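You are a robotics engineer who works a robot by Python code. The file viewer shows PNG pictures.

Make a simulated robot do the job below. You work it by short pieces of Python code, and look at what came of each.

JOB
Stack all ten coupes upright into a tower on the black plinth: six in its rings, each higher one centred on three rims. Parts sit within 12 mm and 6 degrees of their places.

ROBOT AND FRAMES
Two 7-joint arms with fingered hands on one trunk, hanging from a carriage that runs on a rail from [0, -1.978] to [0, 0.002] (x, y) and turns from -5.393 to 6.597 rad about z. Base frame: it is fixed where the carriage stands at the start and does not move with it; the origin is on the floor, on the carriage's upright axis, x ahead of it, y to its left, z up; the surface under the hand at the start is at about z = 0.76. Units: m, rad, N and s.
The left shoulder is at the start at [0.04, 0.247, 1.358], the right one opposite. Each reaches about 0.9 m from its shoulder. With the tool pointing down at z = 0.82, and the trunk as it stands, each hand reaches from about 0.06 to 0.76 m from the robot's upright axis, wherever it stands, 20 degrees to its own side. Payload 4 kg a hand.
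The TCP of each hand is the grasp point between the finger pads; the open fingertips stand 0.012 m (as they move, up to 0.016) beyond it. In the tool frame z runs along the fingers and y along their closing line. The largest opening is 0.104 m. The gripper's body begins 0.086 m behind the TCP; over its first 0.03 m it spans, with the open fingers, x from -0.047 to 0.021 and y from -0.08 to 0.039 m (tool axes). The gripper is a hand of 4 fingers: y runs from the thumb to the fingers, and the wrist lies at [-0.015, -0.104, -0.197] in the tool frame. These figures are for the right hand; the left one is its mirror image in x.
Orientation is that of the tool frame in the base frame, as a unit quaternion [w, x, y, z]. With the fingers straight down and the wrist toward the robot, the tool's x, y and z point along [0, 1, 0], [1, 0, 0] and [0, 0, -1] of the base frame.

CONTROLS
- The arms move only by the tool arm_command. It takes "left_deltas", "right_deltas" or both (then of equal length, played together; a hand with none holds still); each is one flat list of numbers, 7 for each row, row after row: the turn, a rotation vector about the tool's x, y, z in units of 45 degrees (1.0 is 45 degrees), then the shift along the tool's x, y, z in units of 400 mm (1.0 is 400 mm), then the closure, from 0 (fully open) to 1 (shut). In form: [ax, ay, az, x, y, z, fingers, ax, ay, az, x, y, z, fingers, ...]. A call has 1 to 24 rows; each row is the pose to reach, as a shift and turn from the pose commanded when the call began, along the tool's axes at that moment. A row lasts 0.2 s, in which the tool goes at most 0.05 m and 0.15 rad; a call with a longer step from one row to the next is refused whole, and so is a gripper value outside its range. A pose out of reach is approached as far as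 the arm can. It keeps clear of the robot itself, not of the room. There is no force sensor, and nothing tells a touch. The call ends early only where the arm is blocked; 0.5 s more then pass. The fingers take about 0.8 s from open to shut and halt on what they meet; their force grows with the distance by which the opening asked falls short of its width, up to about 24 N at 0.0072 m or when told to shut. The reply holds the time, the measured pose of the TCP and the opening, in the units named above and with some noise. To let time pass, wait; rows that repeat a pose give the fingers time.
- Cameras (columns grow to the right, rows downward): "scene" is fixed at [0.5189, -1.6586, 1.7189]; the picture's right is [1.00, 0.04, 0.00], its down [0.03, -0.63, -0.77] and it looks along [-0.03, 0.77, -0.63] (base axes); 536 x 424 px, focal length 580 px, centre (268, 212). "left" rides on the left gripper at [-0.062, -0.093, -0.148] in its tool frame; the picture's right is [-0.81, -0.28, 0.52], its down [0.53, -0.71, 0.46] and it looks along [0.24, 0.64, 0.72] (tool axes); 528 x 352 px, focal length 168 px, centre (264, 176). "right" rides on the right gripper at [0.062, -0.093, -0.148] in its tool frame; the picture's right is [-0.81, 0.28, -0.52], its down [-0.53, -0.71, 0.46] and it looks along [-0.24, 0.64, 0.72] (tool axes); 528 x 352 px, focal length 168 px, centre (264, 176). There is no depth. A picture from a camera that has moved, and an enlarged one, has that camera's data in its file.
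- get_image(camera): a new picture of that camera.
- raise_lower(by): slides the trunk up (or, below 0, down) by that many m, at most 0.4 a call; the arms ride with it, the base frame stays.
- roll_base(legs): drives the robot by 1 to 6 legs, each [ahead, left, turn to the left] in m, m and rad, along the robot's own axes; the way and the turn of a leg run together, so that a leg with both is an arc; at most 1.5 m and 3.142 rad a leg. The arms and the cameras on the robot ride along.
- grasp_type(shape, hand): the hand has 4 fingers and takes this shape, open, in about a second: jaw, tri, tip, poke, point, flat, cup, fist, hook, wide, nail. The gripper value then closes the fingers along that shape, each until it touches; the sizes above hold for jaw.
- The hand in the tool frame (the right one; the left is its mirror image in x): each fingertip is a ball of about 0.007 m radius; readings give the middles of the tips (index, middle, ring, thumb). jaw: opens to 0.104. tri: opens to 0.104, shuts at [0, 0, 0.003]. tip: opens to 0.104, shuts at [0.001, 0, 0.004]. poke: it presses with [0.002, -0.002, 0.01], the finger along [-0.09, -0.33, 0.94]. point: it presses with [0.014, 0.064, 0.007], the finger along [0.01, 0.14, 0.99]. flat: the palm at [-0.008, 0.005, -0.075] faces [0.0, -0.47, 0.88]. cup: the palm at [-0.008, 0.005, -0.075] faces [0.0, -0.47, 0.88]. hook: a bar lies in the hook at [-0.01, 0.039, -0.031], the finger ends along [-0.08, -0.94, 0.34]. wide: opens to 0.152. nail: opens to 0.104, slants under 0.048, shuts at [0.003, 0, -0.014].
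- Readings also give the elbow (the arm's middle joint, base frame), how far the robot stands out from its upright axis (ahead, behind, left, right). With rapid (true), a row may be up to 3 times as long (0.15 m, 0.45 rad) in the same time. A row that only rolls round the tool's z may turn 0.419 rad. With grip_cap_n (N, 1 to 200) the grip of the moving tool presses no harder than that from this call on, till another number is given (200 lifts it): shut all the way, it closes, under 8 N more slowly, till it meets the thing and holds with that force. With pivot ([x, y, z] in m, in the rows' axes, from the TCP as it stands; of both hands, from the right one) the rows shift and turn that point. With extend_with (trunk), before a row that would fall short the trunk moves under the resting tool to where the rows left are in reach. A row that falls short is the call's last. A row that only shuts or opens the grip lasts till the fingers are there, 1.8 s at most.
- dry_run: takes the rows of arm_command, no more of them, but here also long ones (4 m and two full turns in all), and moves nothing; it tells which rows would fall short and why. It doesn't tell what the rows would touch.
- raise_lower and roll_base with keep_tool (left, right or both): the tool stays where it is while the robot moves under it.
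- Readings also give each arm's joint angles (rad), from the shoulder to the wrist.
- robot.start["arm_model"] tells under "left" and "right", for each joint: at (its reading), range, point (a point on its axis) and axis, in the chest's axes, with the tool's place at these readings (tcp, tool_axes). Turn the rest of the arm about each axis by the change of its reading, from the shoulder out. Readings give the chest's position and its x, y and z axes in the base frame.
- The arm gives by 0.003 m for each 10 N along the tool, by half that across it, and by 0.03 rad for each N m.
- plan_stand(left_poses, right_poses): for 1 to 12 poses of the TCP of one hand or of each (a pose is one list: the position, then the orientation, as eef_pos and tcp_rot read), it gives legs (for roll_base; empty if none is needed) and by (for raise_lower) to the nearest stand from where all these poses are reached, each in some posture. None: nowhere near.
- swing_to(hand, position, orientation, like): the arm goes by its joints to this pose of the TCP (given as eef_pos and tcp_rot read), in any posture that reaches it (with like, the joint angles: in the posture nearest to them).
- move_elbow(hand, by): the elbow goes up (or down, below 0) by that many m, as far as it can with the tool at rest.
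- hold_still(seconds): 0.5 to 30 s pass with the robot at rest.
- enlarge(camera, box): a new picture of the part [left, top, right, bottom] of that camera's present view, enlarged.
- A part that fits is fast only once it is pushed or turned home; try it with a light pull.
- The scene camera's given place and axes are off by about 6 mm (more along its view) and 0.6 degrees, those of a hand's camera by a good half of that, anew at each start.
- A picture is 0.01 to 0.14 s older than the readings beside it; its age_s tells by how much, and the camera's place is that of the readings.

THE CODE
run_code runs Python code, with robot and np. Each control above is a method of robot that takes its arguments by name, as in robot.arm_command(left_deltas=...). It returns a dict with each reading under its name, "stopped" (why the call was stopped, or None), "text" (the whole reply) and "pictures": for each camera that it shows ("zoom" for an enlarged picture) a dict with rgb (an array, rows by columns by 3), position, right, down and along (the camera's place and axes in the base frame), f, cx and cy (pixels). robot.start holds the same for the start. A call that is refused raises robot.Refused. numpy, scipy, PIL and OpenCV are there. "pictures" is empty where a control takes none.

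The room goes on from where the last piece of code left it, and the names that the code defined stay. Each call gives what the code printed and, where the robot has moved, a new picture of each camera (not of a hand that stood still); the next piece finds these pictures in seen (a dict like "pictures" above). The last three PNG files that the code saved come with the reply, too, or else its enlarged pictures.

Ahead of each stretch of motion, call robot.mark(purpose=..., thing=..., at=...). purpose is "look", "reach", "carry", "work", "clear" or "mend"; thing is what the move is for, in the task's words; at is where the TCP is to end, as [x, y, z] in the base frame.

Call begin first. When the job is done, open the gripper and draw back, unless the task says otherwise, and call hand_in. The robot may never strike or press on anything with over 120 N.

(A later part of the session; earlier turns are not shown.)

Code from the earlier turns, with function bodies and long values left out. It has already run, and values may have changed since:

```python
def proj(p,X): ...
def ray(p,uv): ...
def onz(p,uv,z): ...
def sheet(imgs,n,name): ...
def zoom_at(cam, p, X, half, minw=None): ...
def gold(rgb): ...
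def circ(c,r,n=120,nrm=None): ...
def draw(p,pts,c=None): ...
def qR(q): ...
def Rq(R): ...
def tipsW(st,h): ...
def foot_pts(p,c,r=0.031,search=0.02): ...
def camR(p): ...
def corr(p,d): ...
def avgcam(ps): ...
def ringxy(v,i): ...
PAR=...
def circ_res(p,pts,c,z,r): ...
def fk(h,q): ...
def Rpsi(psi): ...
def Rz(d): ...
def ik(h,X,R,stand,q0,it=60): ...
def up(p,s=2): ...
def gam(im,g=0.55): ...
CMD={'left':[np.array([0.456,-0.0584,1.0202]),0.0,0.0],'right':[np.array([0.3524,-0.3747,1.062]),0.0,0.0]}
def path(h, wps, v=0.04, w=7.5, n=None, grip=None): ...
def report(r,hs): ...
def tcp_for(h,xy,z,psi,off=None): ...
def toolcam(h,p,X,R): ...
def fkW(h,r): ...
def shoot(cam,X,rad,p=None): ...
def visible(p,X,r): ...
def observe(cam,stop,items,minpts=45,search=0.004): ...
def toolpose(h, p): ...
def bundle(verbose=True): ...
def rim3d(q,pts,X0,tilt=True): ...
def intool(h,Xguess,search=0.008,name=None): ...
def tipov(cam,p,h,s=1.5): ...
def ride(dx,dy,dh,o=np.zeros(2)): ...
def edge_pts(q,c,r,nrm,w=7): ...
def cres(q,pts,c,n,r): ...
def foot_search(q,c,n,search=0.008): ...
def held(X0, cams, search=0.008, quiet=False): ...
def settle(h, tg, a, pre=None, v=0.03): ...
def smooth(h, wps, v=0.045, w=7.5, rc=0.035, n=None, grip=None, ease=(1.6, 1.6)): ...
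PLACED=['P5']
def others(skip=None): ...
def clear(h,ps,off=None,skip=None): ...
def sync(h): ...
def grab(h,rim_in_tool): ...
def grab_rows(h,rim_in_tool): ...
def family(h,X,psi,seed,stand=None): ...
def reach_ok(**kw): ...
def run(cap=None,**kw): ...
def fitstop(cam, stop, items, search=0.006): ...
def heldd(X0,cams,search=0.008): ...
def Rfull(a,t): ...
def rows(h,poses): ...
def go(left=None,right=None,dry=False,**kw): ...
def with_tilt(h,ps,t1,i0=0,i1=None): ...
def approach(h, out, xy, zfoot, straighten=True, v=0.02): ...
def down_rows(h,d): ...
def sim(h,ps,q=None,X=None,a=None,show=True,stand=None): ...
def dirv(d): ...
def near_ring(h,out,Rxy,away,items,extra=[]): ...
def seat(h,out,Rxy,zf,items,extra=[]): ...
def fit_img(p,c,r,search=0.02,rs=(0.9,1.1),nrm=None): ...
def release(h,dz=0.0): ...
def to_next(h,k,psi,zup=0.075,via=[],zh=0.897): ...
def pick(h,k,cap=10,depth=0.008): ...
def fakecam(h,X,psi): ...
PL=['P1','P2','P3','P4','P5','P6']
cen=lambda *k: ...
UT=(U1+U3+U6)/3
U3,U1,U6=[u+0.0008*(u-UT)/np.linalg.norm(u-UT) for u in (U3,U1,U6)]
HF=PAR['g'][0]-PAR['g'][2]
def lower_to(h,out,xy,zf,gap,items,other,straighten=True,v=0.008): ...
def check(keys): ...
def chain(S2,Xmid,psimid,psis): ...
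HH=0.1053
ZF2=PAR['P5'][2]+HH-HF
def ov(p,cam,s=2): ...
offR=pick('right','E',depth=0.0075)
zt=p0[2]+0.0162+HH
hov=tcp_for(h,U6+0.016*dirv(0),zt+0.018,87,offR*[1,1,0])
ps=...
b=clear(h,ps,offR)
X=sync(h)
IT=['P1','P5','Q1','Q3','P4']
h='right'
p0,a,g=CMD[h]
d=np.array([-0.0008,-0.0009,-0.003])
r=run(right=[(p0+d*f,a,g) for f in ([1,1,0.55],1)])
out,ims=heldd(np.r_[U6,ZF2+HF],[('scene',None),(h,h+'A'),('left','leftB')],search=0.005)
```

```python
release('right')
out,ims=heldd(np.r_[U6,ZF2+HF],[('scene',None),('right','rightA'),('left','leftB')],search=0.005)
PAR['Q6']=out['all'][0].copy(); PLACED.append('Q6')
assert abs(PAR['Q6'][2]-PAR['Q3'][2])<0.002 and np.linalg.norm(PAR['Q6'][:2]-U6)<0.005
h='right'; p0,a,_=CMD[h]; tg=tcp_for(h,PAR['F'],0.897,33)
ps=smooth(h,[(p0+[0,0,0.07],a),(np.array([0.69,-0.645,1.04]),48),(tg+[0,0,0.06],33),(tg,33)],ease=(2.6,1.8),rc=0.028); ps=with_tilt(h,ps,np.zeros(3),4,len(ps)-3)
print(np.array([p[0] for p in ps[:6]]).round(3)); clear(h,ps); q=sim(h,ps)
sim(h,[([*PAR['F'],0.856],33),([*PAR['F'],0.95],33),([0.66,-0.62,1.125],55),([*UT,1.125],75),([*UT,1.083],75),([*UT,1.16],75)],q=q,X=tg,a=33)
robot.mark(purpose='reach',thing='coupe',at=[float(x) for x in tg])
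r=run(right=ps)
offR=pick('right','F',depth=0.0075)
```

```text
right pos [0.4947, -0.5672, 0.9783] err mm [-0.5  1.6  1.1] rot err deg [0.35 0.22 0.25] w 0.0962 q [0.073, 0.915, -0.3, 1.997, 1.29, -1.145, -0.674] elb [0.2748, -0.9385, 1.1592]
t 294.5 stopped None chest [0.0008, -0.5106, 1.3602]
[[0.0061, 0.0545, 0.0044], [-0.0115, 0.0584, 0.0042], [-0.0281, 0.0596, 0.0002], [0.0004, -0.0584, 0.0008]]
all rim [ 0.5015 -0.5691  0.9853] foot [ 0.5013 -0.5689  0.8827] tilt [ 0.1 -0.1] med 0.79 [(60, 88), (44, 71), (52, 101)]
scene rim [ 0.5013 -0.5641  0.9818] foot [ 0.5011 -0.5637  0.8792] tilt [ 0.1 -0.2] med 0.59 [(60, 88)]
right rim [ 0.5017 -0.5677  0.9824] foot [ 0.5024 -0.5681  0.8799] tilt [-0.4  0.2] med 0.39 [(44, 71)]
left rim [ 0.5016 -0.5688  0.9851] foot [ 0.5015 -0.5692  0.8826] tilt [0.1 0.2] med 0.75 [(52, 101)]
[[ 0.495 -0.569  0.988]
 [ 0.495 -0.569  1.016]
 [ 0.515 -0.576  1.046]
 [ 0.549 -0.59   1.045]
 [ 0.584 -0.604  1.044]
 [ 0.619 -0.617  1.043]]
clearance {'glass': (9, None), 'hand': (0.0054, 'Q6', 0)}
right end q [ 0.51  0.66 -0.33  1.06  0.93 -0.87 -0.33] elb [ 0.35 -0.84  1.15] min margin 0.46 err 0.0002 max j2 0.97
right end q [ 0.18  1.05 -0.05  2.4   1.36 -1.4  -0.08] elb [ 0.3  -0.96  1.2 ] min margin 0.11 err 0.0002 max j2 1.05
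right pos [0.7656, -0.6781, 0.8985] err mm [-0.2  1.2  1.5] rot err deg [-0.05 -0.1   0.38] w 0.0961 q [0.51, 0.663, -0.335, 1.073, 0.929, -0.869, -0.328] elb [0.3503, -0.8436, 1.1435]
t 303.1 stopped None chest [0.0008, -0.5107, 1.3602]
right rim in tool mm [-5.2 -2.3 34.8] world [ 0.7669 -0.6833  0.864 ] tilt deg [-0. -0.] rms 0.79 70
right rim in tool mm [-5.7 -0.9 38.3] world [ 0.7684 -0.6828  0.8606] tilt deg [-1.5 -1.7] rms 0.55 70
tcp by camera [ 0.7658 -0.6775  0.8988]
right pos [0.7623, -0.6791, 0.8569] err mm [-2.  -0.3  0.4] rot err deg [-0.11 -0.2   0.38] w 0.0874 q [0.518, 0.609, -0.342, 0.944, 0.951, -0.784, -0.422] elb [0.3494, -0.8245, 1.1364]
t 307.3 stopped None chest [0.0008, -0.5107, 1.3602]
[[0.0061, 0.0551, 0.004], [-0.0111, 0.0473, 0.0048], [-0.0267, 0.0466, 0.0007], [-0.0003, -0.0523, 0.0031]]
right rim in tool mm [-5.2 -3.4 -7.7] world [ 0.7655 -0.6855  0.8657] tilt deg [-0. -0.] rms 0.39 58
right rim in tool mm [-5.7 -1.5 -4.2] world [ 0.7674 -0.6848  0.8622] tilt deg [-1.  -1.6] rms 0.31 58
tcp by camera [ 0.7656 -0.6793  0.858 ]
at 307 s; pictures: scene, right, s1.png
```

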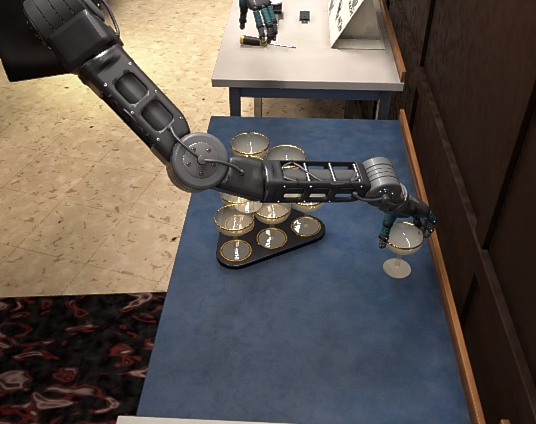

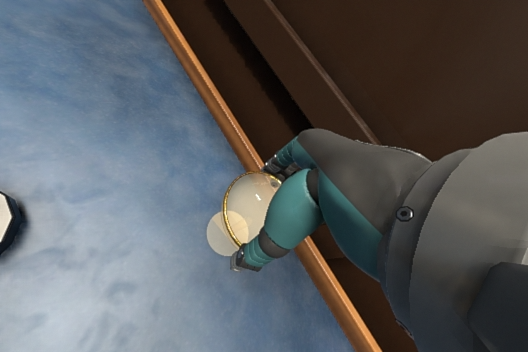

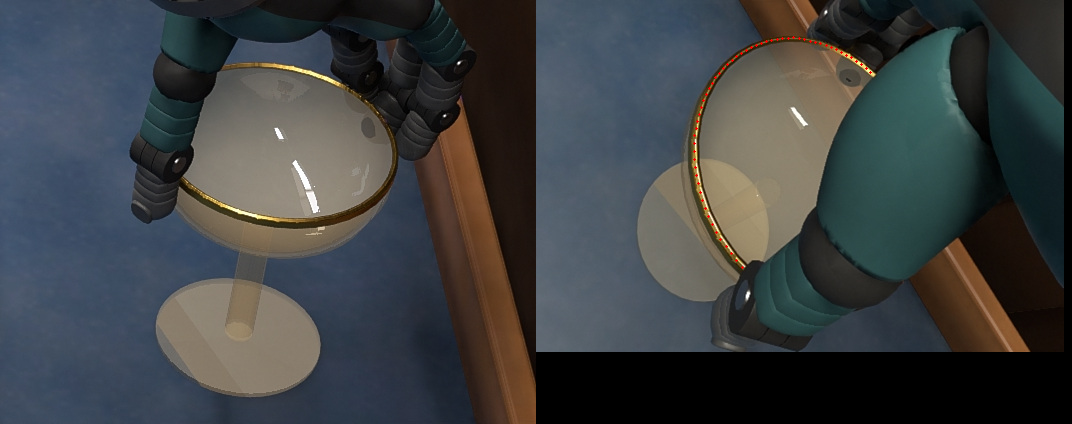

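```python
h='right'; p0,a,_=CMD[h]
robot.mark(purpose='mend',thing='coupe',at=[float(x) for x in p0])
r=run(right=[(p0,a,0.0)]); print(r['right_fingertips'])
o,im=intool(h,np.r_[PAR['F'],PAR['g'][0]])
r=run(cap=10,right=[(p0,a,1.0)]); print(r['right_fingertips'])
o,im=intool(h,np.r_[PAR['F'],PAR['g'][0]]); offR=o[False][0]
zs=shoot('scene',[*PAR['F'],0.83],0.1); sheet([zs['rgb'],im],2,'s1.png')
```

```text
right pos [0.7624, -0.679, 0.8571] err mm [-1.9 -0.2  0.6] rot err deg [-0.11 -0.2   0.38] w 0.0945 q [0.518, 0.609, -0.342, 0.944, 0.951, -0.785, -0.422] elb [0.3494, -0.8245, 1.1364]
t 312.4 stopped None chest [0.0008, -0.5107, 1.3602]
[[0.0064, 0.0586, 0.0032], [-0.0115, 0.0595, 0.0041], [-0.0275, 0.0601, 0.0005], [0.0006, -0.0591, 0.0008]]
right rim in tool mm [-5.2 -2.9 -7.2] world [ 0.7659 -0.6852  0.8654] tilt deg [-0. -0.] rms 0.46 59
right rim in tool mm [-5.8 -0.5 -2.8] world [ 0.7684 -0.6843  0.861 ] tilt deg [-1.4 -1.9] rms 0.34 59
tcp by camera [ 0.7656 -0.6792  0.8582]
right pos [0.7623, -0.6789, 0.8571] err mm [-2.  -0.1  0.6] rot err deg [-0.11 -0.2   0.38] w 0.0798 q [0.518, 0.609, -0.342, 0.944, 0.951, -0.784, -0.422] elb [0.3494, -0.8245, 1.1364]
t 315.1 stopped None chest [0.0008, -0.5106, 1.3602]
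[[0.0054, 0.0475, 0.0044], [-0.0116, 0.0508, 0.0044], [-0.0277, 0.0449, 0.0009], [0.0015, -0.0474, 0.0031]]
right rim in tool mm [-5.3 -0.9 -7.2] world [ 0.7677 -0.6841  0.8653] tilt deg [-0. -0.] rms 0.34 59
right rim in tool mm [-5.7  0.3 -5. ] world [ 0.769  -0.6836  0.8631] tilt deg [-0.7 -1. ] rms 0.3 59
tcp by camera [ 0.7656 -0.6791  0.8581]
at 315 s; pictures: scene, right, s1.png
```

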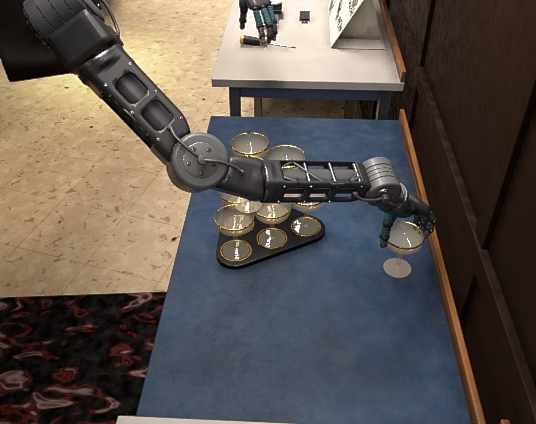

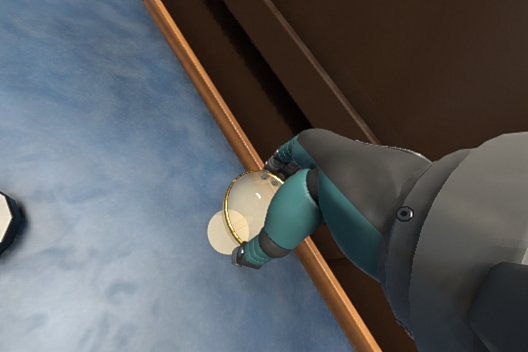

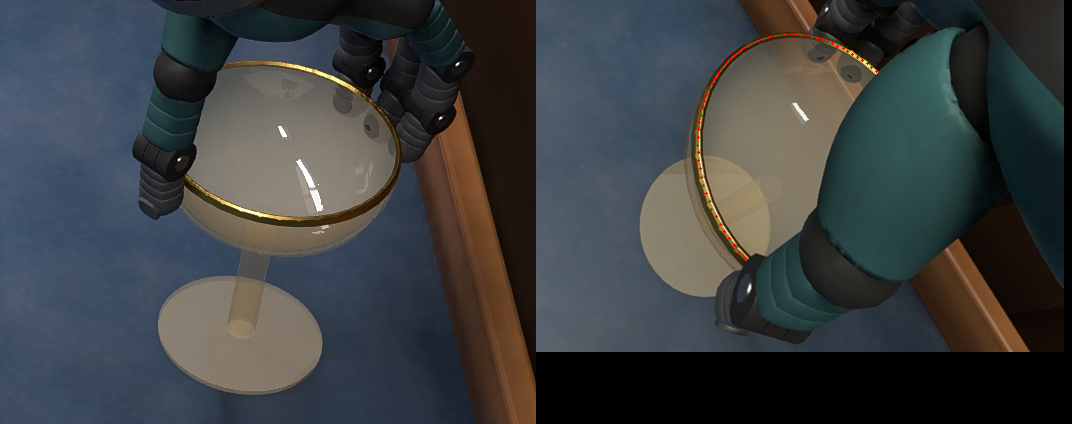

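```python
UT=cen('Q1','Q3','Q6'); ZF3=np.mean([PAR[k][2] for k in ('Q1','Q3','Q6')])+HH-HF; print(UT,ZF3)
h='right'; p0,a,_=CMD[h]; zt=p0[2]+0.0162+2*HH
hov=tcp_for(h,UT+[0.002,0],zt+0.02,80,offR*[1,1,0])
ps=smooth(h,[(p0+[0,0,0.07],a),(np.array([0.68,-0.635,zt+0.04]),52),(hov+[0.04,-0.01,0.02],77),(hov,80)],v=0.04,rc=0.05)
b=clear(h,ps,offR); sim(h,ps); print(len(ps))
assert b['glass'][0]>0.015
robot.mark(purpose='carry',thing='coupe',at=[float(x) for x in tcp_for(h,UT,zt,80,offR*[1,1,0])])
r=run(right=ps); print(r['right_fingertips'])
IT=['P1','P2','P3','Q1','Q3','Q6']
fitstop(h,'rightA',IT); fitstop('left','leftB',['P1','P4','P6','Q1','Q3','Q6'])
X=sync(h)
out,ims=heldd(X+Rpsi(80)@offR,[('scene',None),(h,'rightA'),('left','leftB')])
print(UT,ZF3); sheet(ims,2,'s1.png')
```

```text
[ 0.44547904 -0.56755795] 0.9880929787070909
clearance {'glass': (0.019, 'Q1', 14), 'hand': (0.1043, 'Q1', 14)}
right end q [ 0.04  1.02 -0.08  2.36  1.3  -1.3  -0.25] elb [ 0.27 -0.96  1.19] min margin 0.16 err 0.0002 max j2 1.02
15
right pos [0.4422, -0.5667, 1.1027] err mm [-0.2 -1.  -0.6] rot err deg [ 0.1  -0.12  0.36] w 0.0781 q [0.03, 1.028, -0.077, 2.361, 1.307, -1.288, -0.257] elb [0.2751, -0.9655, 1.1926]
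t 318.8 stopped None chest [0.0008, -0.5107, 1.3602]
[[0.0054, 0.0475, 0.0044], [-0.0116, 0.0508, 0.0044], [-0.0277, 0.0449, 0.0009], [-0.0001, -0.0457, 0.0027]]
right P1 d mm [ 0.8 -0.4] r 0.044 70 0.39
right P2 d mm [ 0.8 -0.4] r 0.0441 61 0.53
right P3 d mm [ 0.6 -0.7] r 0.044 98 0.48
right Q1 d mm [ 0.4 -0.6] r 0.0444 72 0.58
right Q3 d mm [ 0.6 -0.4] r 0.044 69 0.62
right Q6 d mm [-0.1  1.6] r 0.0461 38 0.34
rightA [-0.0002 -0.0004  0.0002  0.0006 -0.0009  0.0003]
left P1 d mm [1.5 0.9] r 0.0441 78 0.73
left P4 d mm [1.4 1.2] r 0.0441 58 0.47
left P6 d mm [1.4 1.7] r 0.0441 68 0.41
left Q1 d mm [1.3 1.2] r 0.0441 76 0.68
left Q3 d mm [1.6 1.1] r 0.0443 81 0.51
left Q6 d mm [1.1 1.4] r 0.0441 79 0.46
leftB [ 0.0007 -0.001  -0.0005  0.0004  0.0006  0.0009]
all rim [ 0.4485 -0.5674  1.1106] foot [ 0.4493 -0.5673  1.008 ] tilt [-0.4 -0.1] med 0.93 [(37, 90), (45, 42), (0, 96)]
scene rim [ 0.4481 -0.5574  1.1043] foot [ 0.4485 -0.5574  1.0017] tilt [-0.2  0. ] med 0.5 [(37, 90)]
right rim [ 0.4487 -0.5659  1.1084] foot [ 0.45   -0.5666  1.0059] tilt [-0.7  0.4] med 0.63 [(45, 42)]
left rim [ 0.4509 -0.5753  1.107 ] foot [ 0.4519 -0.5757  1.0044] tilt [-0.6  0.2] med 0.16 [(0, 96)]
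[ 0.44547904 -0.56755795] 0.9880929787070909
at 319 s; pictures: scene, right, s1.png
```

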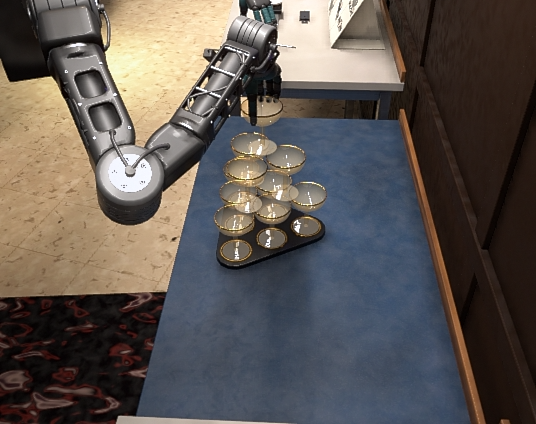

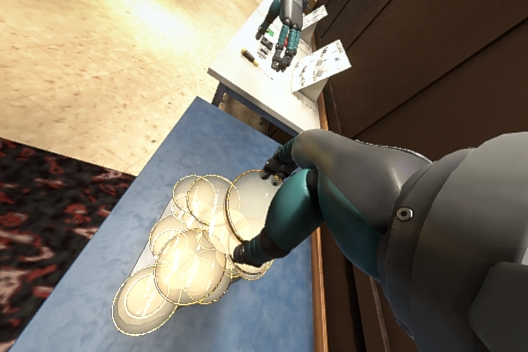

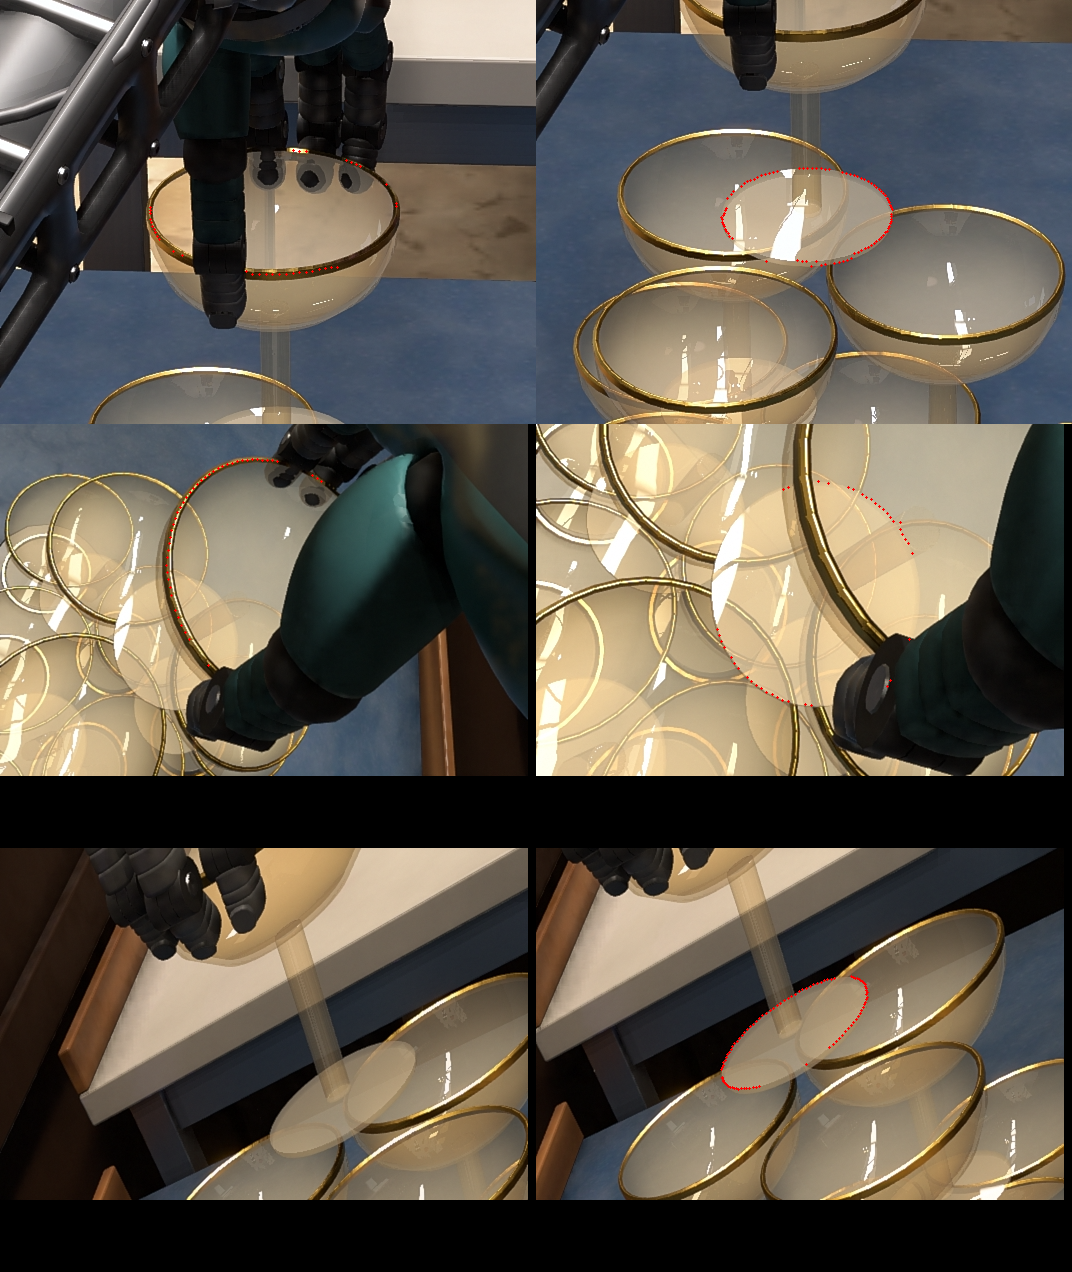

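```python
IT=['P1','P2','P3','Q1','Q3']
out=lower_to('right',out,UT,ZF3,0.004,IT,[('left','leftB')],straighten=False)
```

```text
right pos [0.436, -0.5673, 1.0874] err mm [-3.2 -0.3  0.2] rot err deg [ 0.1  -0.12  0.36] w 0.0781 q [-0.021, 1.026, -0.08, 2.365, 1.272, -1.255, -0.269] elb [0.265, -0.9681, 1.19]
t 320.0 stopped None chest [0.0008, -0.5106, 1.3602]
right P1 d mm [ 0.2 -2.6] r 0.044 83 0.41
right P2 d mm [ 0.5 -2.2] r 0.044 80 0.46
right P3 d mm [ 0.4 -2.3] r 0.0439 98 0.43
right Q1 d mm [-0.  -2.6] r 0.0442 78 0.49
right Q3 d mm [ 0.4 -1.8] r 0.0439 67 0.62
rightA [ 0.0004 -0.0017  0.0003  0.0013  0.0003  0.0011]
all rim [ 0.4441 -0.5673  1.0947] foot [ 0.445  -0.5675  0.9922] tilt [-0.5  0.1] med 1.05 [(55, 80), (43, 43), (0, 90)]
scene rim [ 0.4438 -0.5625  1.0915] foot [ 0.4444 -0.5625  0.989 ] tilt [-0.3 -0. ] med 0.66 [(55, 80)]
right rim [ 0.4445 -0.5658  1.0927] foot [ 0.4459 -0.5669  0.9901] tilt [-0.8  0.6] med 0.65 [(43, 43)]
left rim [ 0.4471 -0.5771  1.0896] foot [ 0.4485 -0.5787  0.987 ] tilt [-0.8  0.9] med 0.24 [(0, 90)]
foot to go mm [ 0.5 -0.1 -4.1]
at 320 s; pictures: scene, right, s1.png
```

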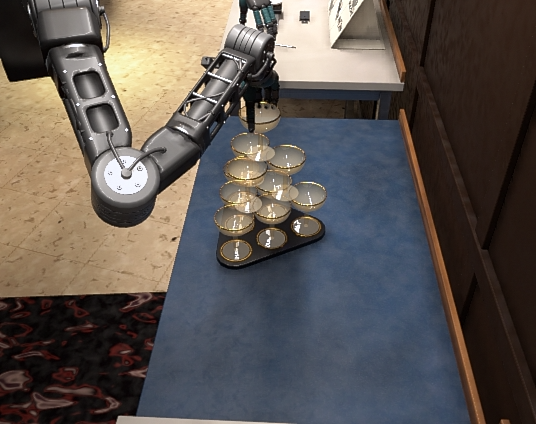

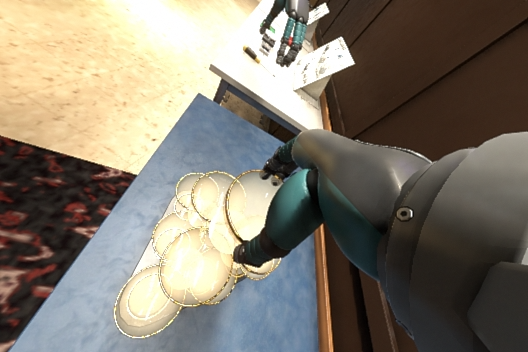

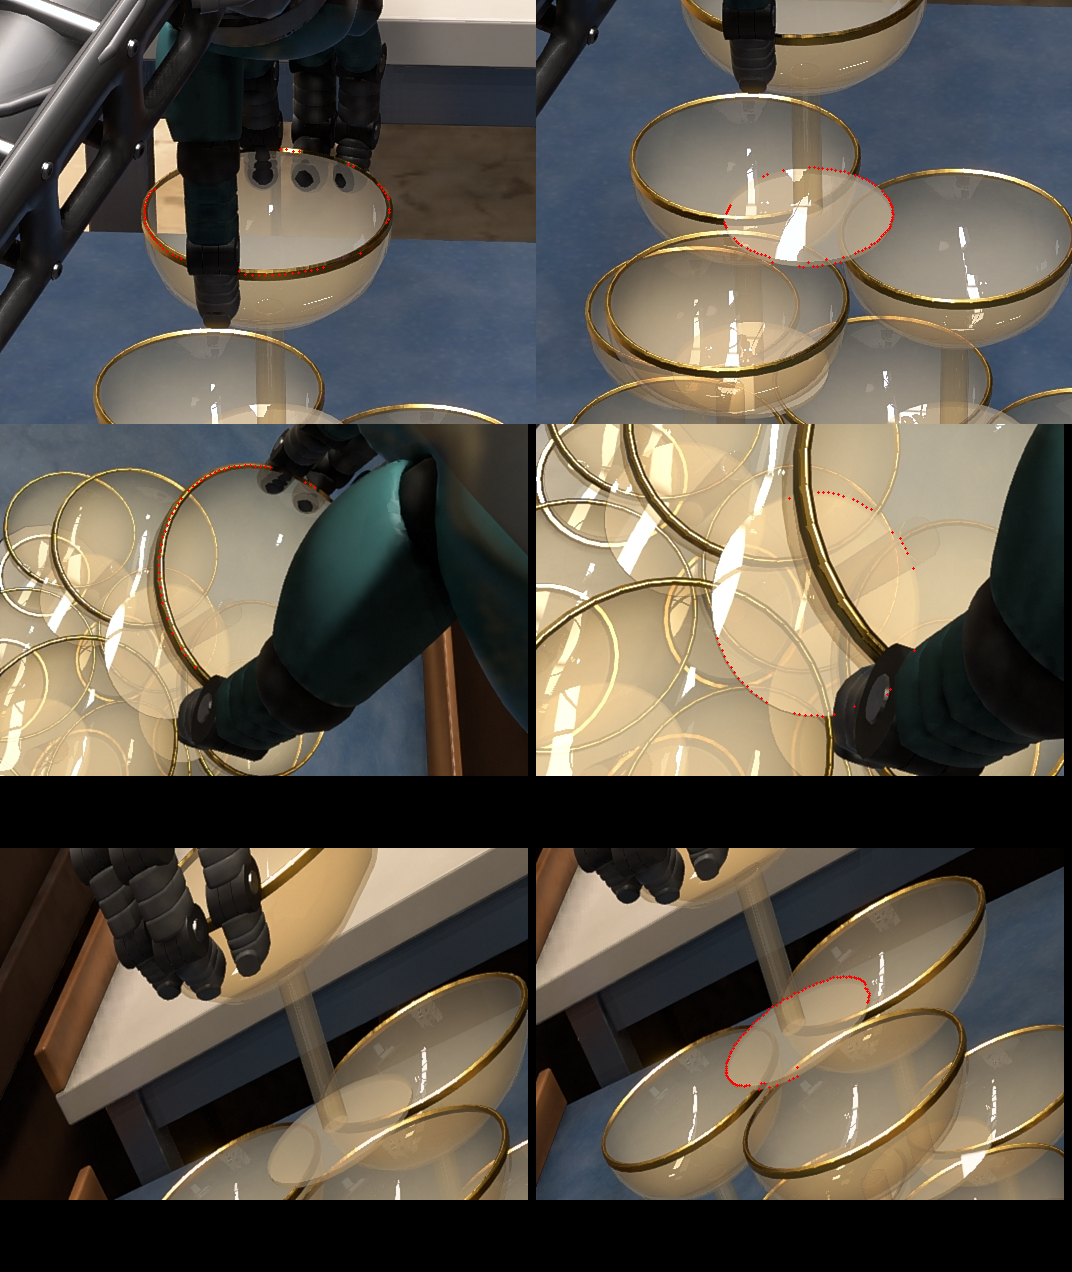

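```python
h='right'; p0,a,g=CMD[h]; d=np.array([0,0,-0.0036])
r=run(right=[(p0+d*f,a,g) for f in (0.6,1)])
fitstop(h,h+'A',IT); sync(h)
out,ims=heldd(np.r_[UT,ZF3+HF],[('scene',None),(h,h+'A'),('left','leftB')],search=0.005)
print('foot to go mm',((np.r_[UT,ZF3]-out['all'][1])*1000).round(1))
check(['Q1','Q6','Q3']); sheet([ims[1],ims[3],ims[5]],3,'s1.png')
```

```text
right pos [0.4371, -0.5676, 1.0839] err mm [-1.5  0.6  1. ] rot err deg [ 0.09 -0.24  0.36] w 0.0775 q [-0.033, 1.025, -0.08, 2.361, 1.265, -1.244, -0.278] elb [0.2652, -0.9676, 1.1865]
t 320.6 stopped None chest [0.0009, -0.5107, 1.3602]
right P1 d mm [-0.2 -1.6] r 0.044 88 0.46
right P2 d mm [-0.3 -1.7] r 0.0441 85 0.47
right P3 d mm [-0.3 -1.8] r 0.044 104 0.45
right Q1 d mm [-0.4 -1.8] r 0.0443 78 0.51
right Q3 d mm [-0.5 -0.2] r 0.0451 52 0.6
rightA [ 0.0004 -0.0008  0.0009  0.0014 -0.      0.0001]
all rim [ 0.4447 -0.5684  1.091 ] foot [ 0.4444 -0.5679  0.9885] tilt [ 0.2 -0.3] med 0.73 [(56, 85), (41, 37), (4, 80)]
scene rim [ 0.4445 -0.5645  1.0885] foot [ 0.4442 -0.5641  0.9859] tilt [ 0.2 -0.2] med 0.61 [(56, 85)]
right rim [ 0.445  -0.5671  1.0893] foot [ 0.4453 -0.5674  0.9868] tilt [-0.2  0.2] med 0.51 [(41, 37)]
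left rim [ 0.445  -0.5709  1.0902] foot [ 0.4451 -0.57    0.9877] tilt [-0.  -0.5] med 0.28 [(4, 80)]
foot to go mm [ 1.   0.3 -0.4]
scene Q1 d mm [-0.1  0.6] r 0.044 93 0.51
scene Q6 d mm [-0.1  0.5] r 0.0442 92 0.56
scene Q3 d mm [-0.1  0.6] r 0.0441 80 0.64
at 321 s; pictures: scene, right, s1.png
```

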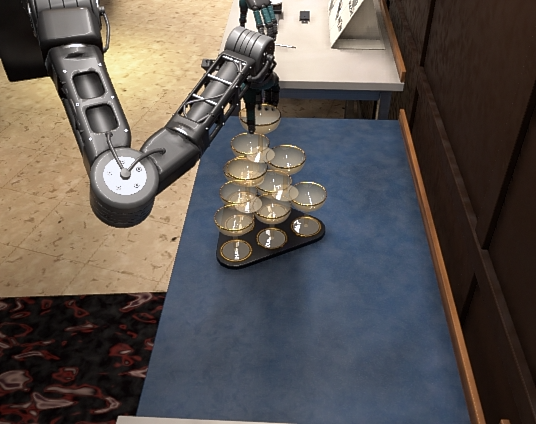

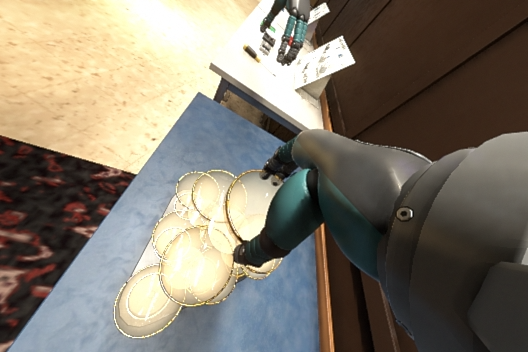

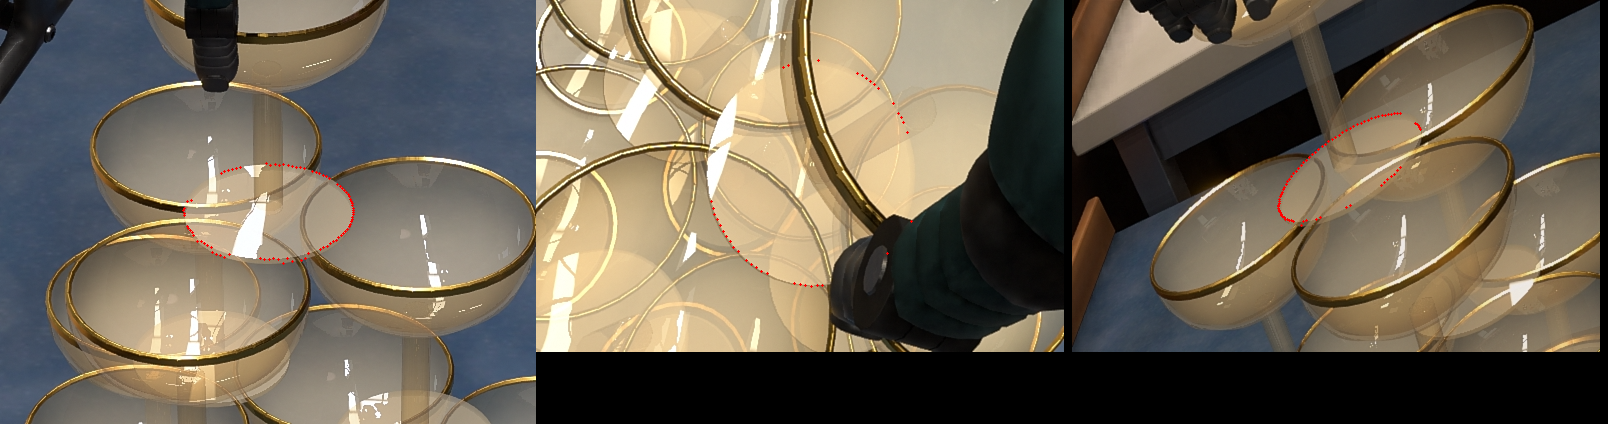

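```python
release('right')
out,ims=heldd(np.r_[UT,ZF3+HF],[('scene',None),('right','rightA'),('left','leftB')],search=0.005)
PAR['QT']=out['all'][0].copy(); PLACED.append('QT')
h='right'; p0,a,_=CMD[h]; tg=np.array([0.64,-0.70,1.19])
ps=smooth(h,[(p0+[0,0,0.08],a),(tg,80)],ease=(2.6,1.8),rc=0.03); ps=with_tilt(h,ps,np.zeros(3),4)
print(np.array([p[0] for p in ps]).round(3)); clear(h,ps); sim(h,ps)
robot.mark(purpose='clear',thing='tower of coupes',at=[float(x) for x in tg])
r=run(right=ps)
```

```text
right pos [0.4376, -0.5682, 1.0825] err mm [-0.9  0.5 -0.6] rot err deg [ 0.1  -0.12  0.36] w 0.1 q [-0.035, 1.025, -0.08, 2.361, 1.265, -1.244, -0.278] elb [0.2652, -0.9676, 1.1865]
t 321.8 stopped None chest [0.0008, -0.5107, 1.3602]
[[0.006, 0.0592, 0.0035], [-0.0112, 0.0584, 0.0038], [-0.0278, 0.0601, 0.0006], [-0.0005, -0.0606, 0.0012]]
all rim [ 0.4447 -0.5689  1.0909] foot [ 0.4445 -0.5685  0.9883] tilt [ 0.1 -0.2] med 0.63 [(55, 85), (54, 64), (5, 91)]
scene rim [ 0.4444 -0.566   1.0892] foot [ 0.444  -0.5656  0.9866] tilt [ 0.2 -0.3] med 0.73 [(55, 85)]
right rim [ 0.4448 -0.5687  1.0909] foot [ 0.445  -0.5687  0.9883] tilt [-0.1 -0. ] med 0.97 [(54, 64)]
left rim [ 0.4433 -0.5688  1.0907] foot [ 0.4441 -0.5685  0.9882] tilt [-0.5 -0.2] med 0.26 [(5, 91)]
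[[ 0.438 -0.569  1.095]
 [ 0.438 -0.569  1.124]
 [ 0.452 -0.577  1.163]
 [ 0.488 -0.601  1.17 ]
 [ 0.525 -0.625  1.175]
 [ 0.562 -0.649  1.18 ]
 [ 0.599 -0.673  1.185]
 [ 0.63  -0.693  1.189]
 [ 0.64  -0.7    1.19 ]]
clearance {'glass': (9, None), 'hand': (0.0046, 'QT', 0)}
right end q [ 0.56  1.06 -0.13  1.62  1.6  -1.59 -0.75] elb [ 0.35 -0.94  1.24] min margin 0.13 err 0.0 max j2 1.1
right pos [0.6386, -0.6955, 1.191] err mm [-1.4  4.5  1. ] rot err deg [ 0.1  -0.12  0.37] w 0.1 q [0.562, 1.056, -0.131, 1.632, 1.599, -1.588, -0.749] elb [0.3463, -0.9405, 1.239]
t 324.1 stopped None chest [0.0008, -0.5107, 1.3597]
at 324 s; pictures: scene, right, 1014_zoom.png, 1016_zoom.png, 1017_zoom.png
```

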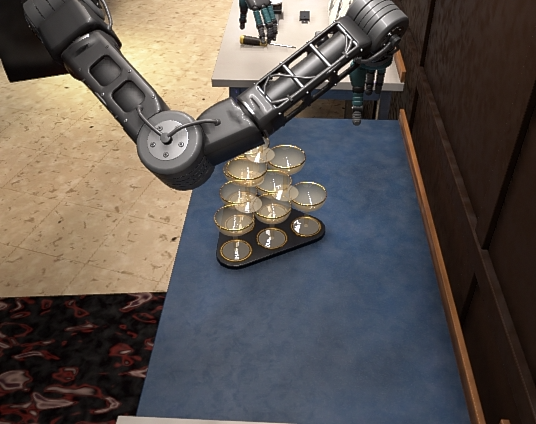

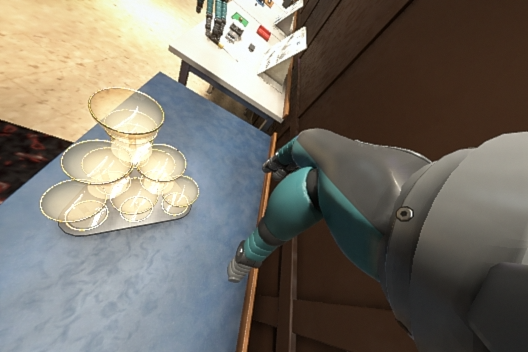

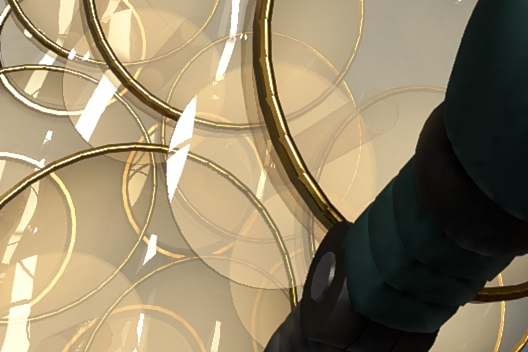

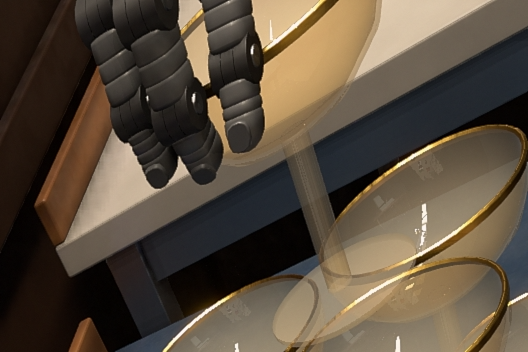

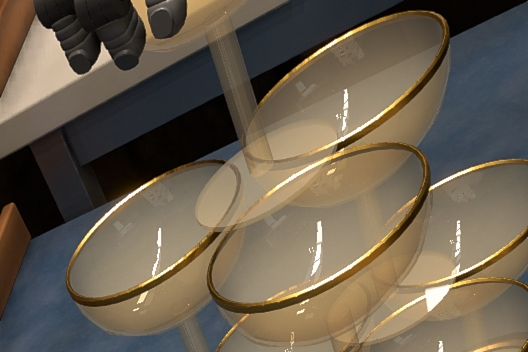

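```python
ALL=PL+['Q1','Q3','Q6','QT']
fitstop('right','rightA',ALL); fitstop('left','leftB',ALL); check(ALL)
out,ims=heldd(PAR['QT'],[('right','rightA'),('left','leftB')],search=0.005)
for k,t in [(k,ringxy(PAR['pl'],int(k[1]))) for k in PL]+[('Q1',cen('P1','P2','P4')),('Q3',cen('P2','P3','P5')),('Q6',cen('P4','P5','P6')),('QT',cen('Q1','Q3','Q6'))]:
    print(k,'off mm',round(np.linalg.norm(PAR[k][:2]-t)*1000,1),'rim z',PAR[k][2].round(4))
a=robot.enlarge(camera='right',box=[10,75,250,245])['pictures']['zoom']; b=robot.enlarge(camera='left',box=[220,0,430,140])['pictures']['zoom']; c=robot.enlarge(camera='scene',box=[180,125,360,275])['pictures']['zoom']
sheet([up(x,1.3) for x in (a,b,c)],2,'s1.png')
```

```text
right P1 d mm [-0.5 -0.8] r 0.0439 39 0.56
right P2 d mm [-0.6 -0.8] r 0.0441 57 0.35
right P3 d mm [ 0.2 -1.4] r 0.0441 88 0.49
right P4 d mm [-0.3 -0.5] r 0.0438 53 0.54
right P5 d mm [-0.1 -1.5] r 0.0442 76 0.53
right P6 d mm [-0.3 -1.2] r 0.0442 80 0.44
right Q1 d mm [-0.7 -0.7] r 0.0442 71 0.42
right Q3 d mm [-0.1 -1.3] r 0.0443 74 0.7
right Q6 d mm [-0.7 -1.4] r 0.0444 77 0.67
right QT d mm [-0.6 -0.6] r 0.0441 61 0.85
rightA [ 0.0003 -0.      0.0007  0.0003  0.0003  0.0019]
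left P1 d mm [1.5 0.8] r 0.0441 83 0.71
left P2 d mm [1.5 0.6] r 0.0439 55 0.54
left P3 d mm [1.3 1. ] r 0.0437 67 0.52
left P4 d mm [1.6 1.1] r 0.0441 71 0.52
left P5 d mm [1.8 1. ] r 0.0437 23 0.4
left P6 d mm [1.5 1.4] r 0.0441 74 0.42
left Q1 d mm [1.4 0.9] r 0.0441 72 0.73
left Q3 d mm [1.4 0.5] r 0.044 72 0.56
left Q6 d mm [1.4 1. ] r 0.0441 85 0.5
left QT d mm [0.9 1.7] r 0.044 38 0.37
leftB [ 0.0007 -0.0008 -0.0003  0.0006  0.0009  0.0009]
scene P1 d mm [0. 0.] r 0.0442 0 0
scene P2 d mm [-0.   0.9] r 0.044 78 0.58
scene P3 d mm [0.1 0.5] r 0.0441 100 0.71
scene P4 d mm [-0.1  0.7] r 0.044 61 0.45
scene P5 d mm [-0.   0.3] r 0.0441 76 0.56
scene P6 d mm [-0.   0.5] r 0.0441 95 0.55
scene Q1 d mm [1.5 0. ] r 0.0426 28 0.18
scene Q3 d mm [-0.   0.7] r 0.0441 79 0.71
scene Q6 d mm [-0.1  0.6] r 0.0441 93 0.58
scene QT d mm [0. 0.] r 0.0442 0 0
all rim [ 0.4444 -0.5684  1.0909] foot [ 0.4442 -0.5678  0.9883] tilt [ 0.1 -0.3] med 0.61 [(67, 68), (38, 79)]
right rim [ 0.444  -0.5676  1.0896] foot [ 0.4439 -0.567   0.987 ] tilt [ 0.  -0.3] med 0.46 [(67, 68)]
left rim [ 0.4444 -0.5694  1.0906] foot [ 0.4442 -0.5688  0.9881] tilt [ 0.1 -0.3] med 0.32 [(38, 79)]
P1 off mm 1.0 rim z 0.88
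P2 off mm 1.5 rim z 0.8799
P3 off mm 1.6 rim z 0.88
P4 off mm 1.5 rim z 0.88
P5 off mm 0.4 rim z 0.88
P6 off mm 1.4 rim z 0.8799
Q1 off mm 1.7 rim z 0.9854
Q3 off mm 1.0 rim z 0.9853
Q6 off mm 2.5 rim z 0.9853
QT off mm 1.5 rim z 1.0909
at 324 s; pictures: s1.png
```

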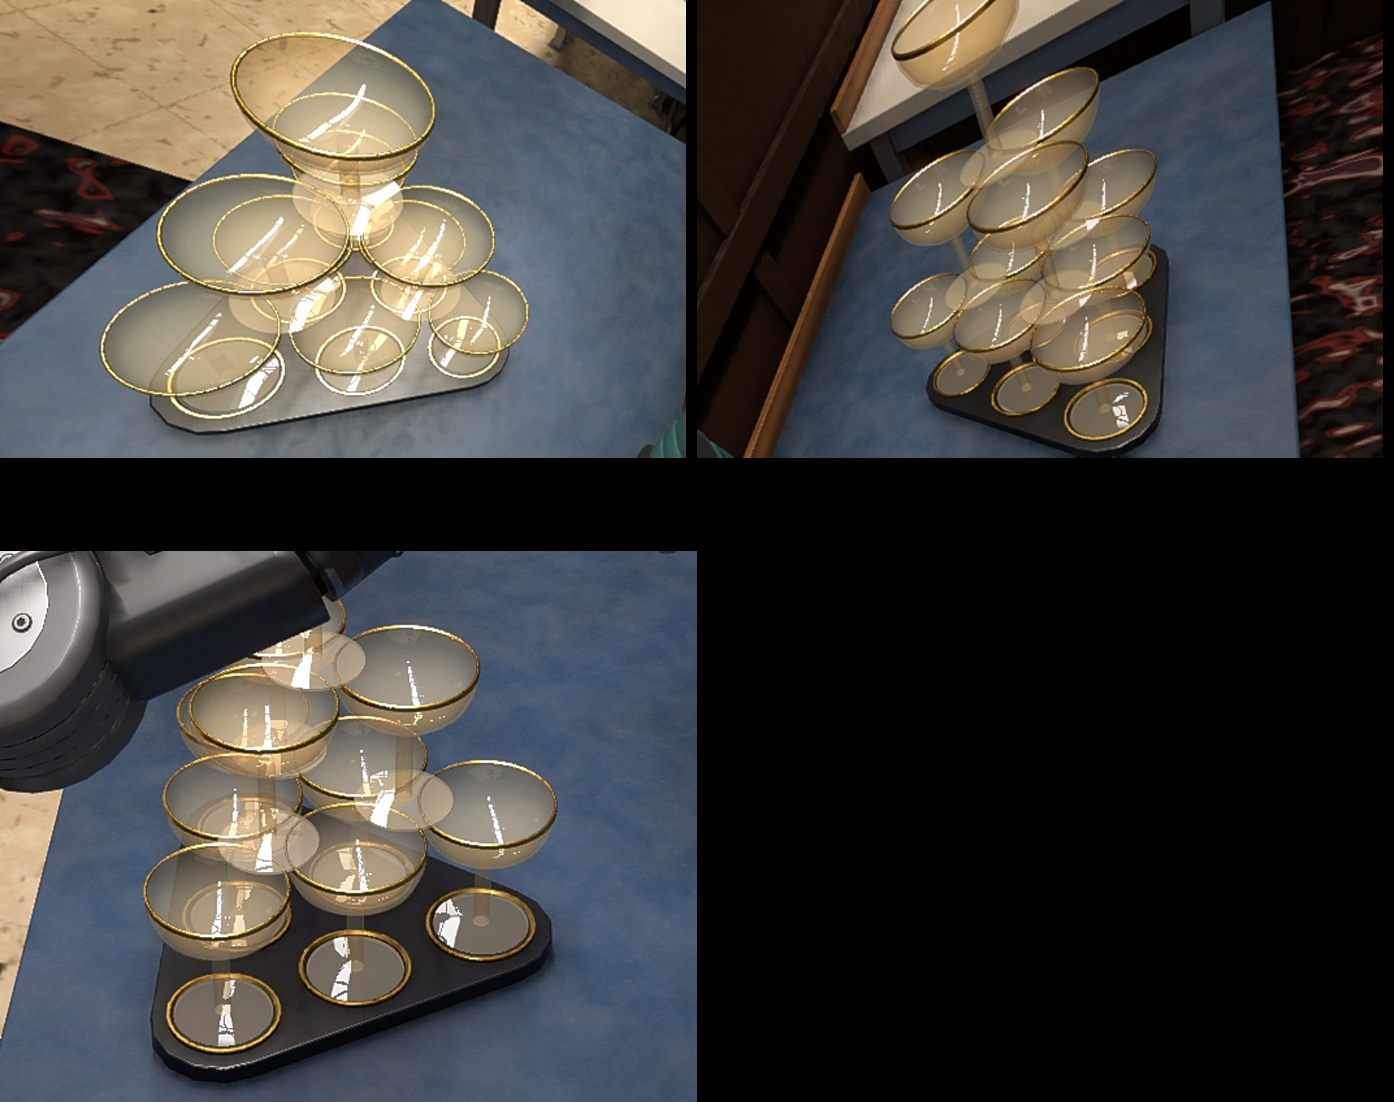

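Request:
hand_in()

```text
Handed in.
```

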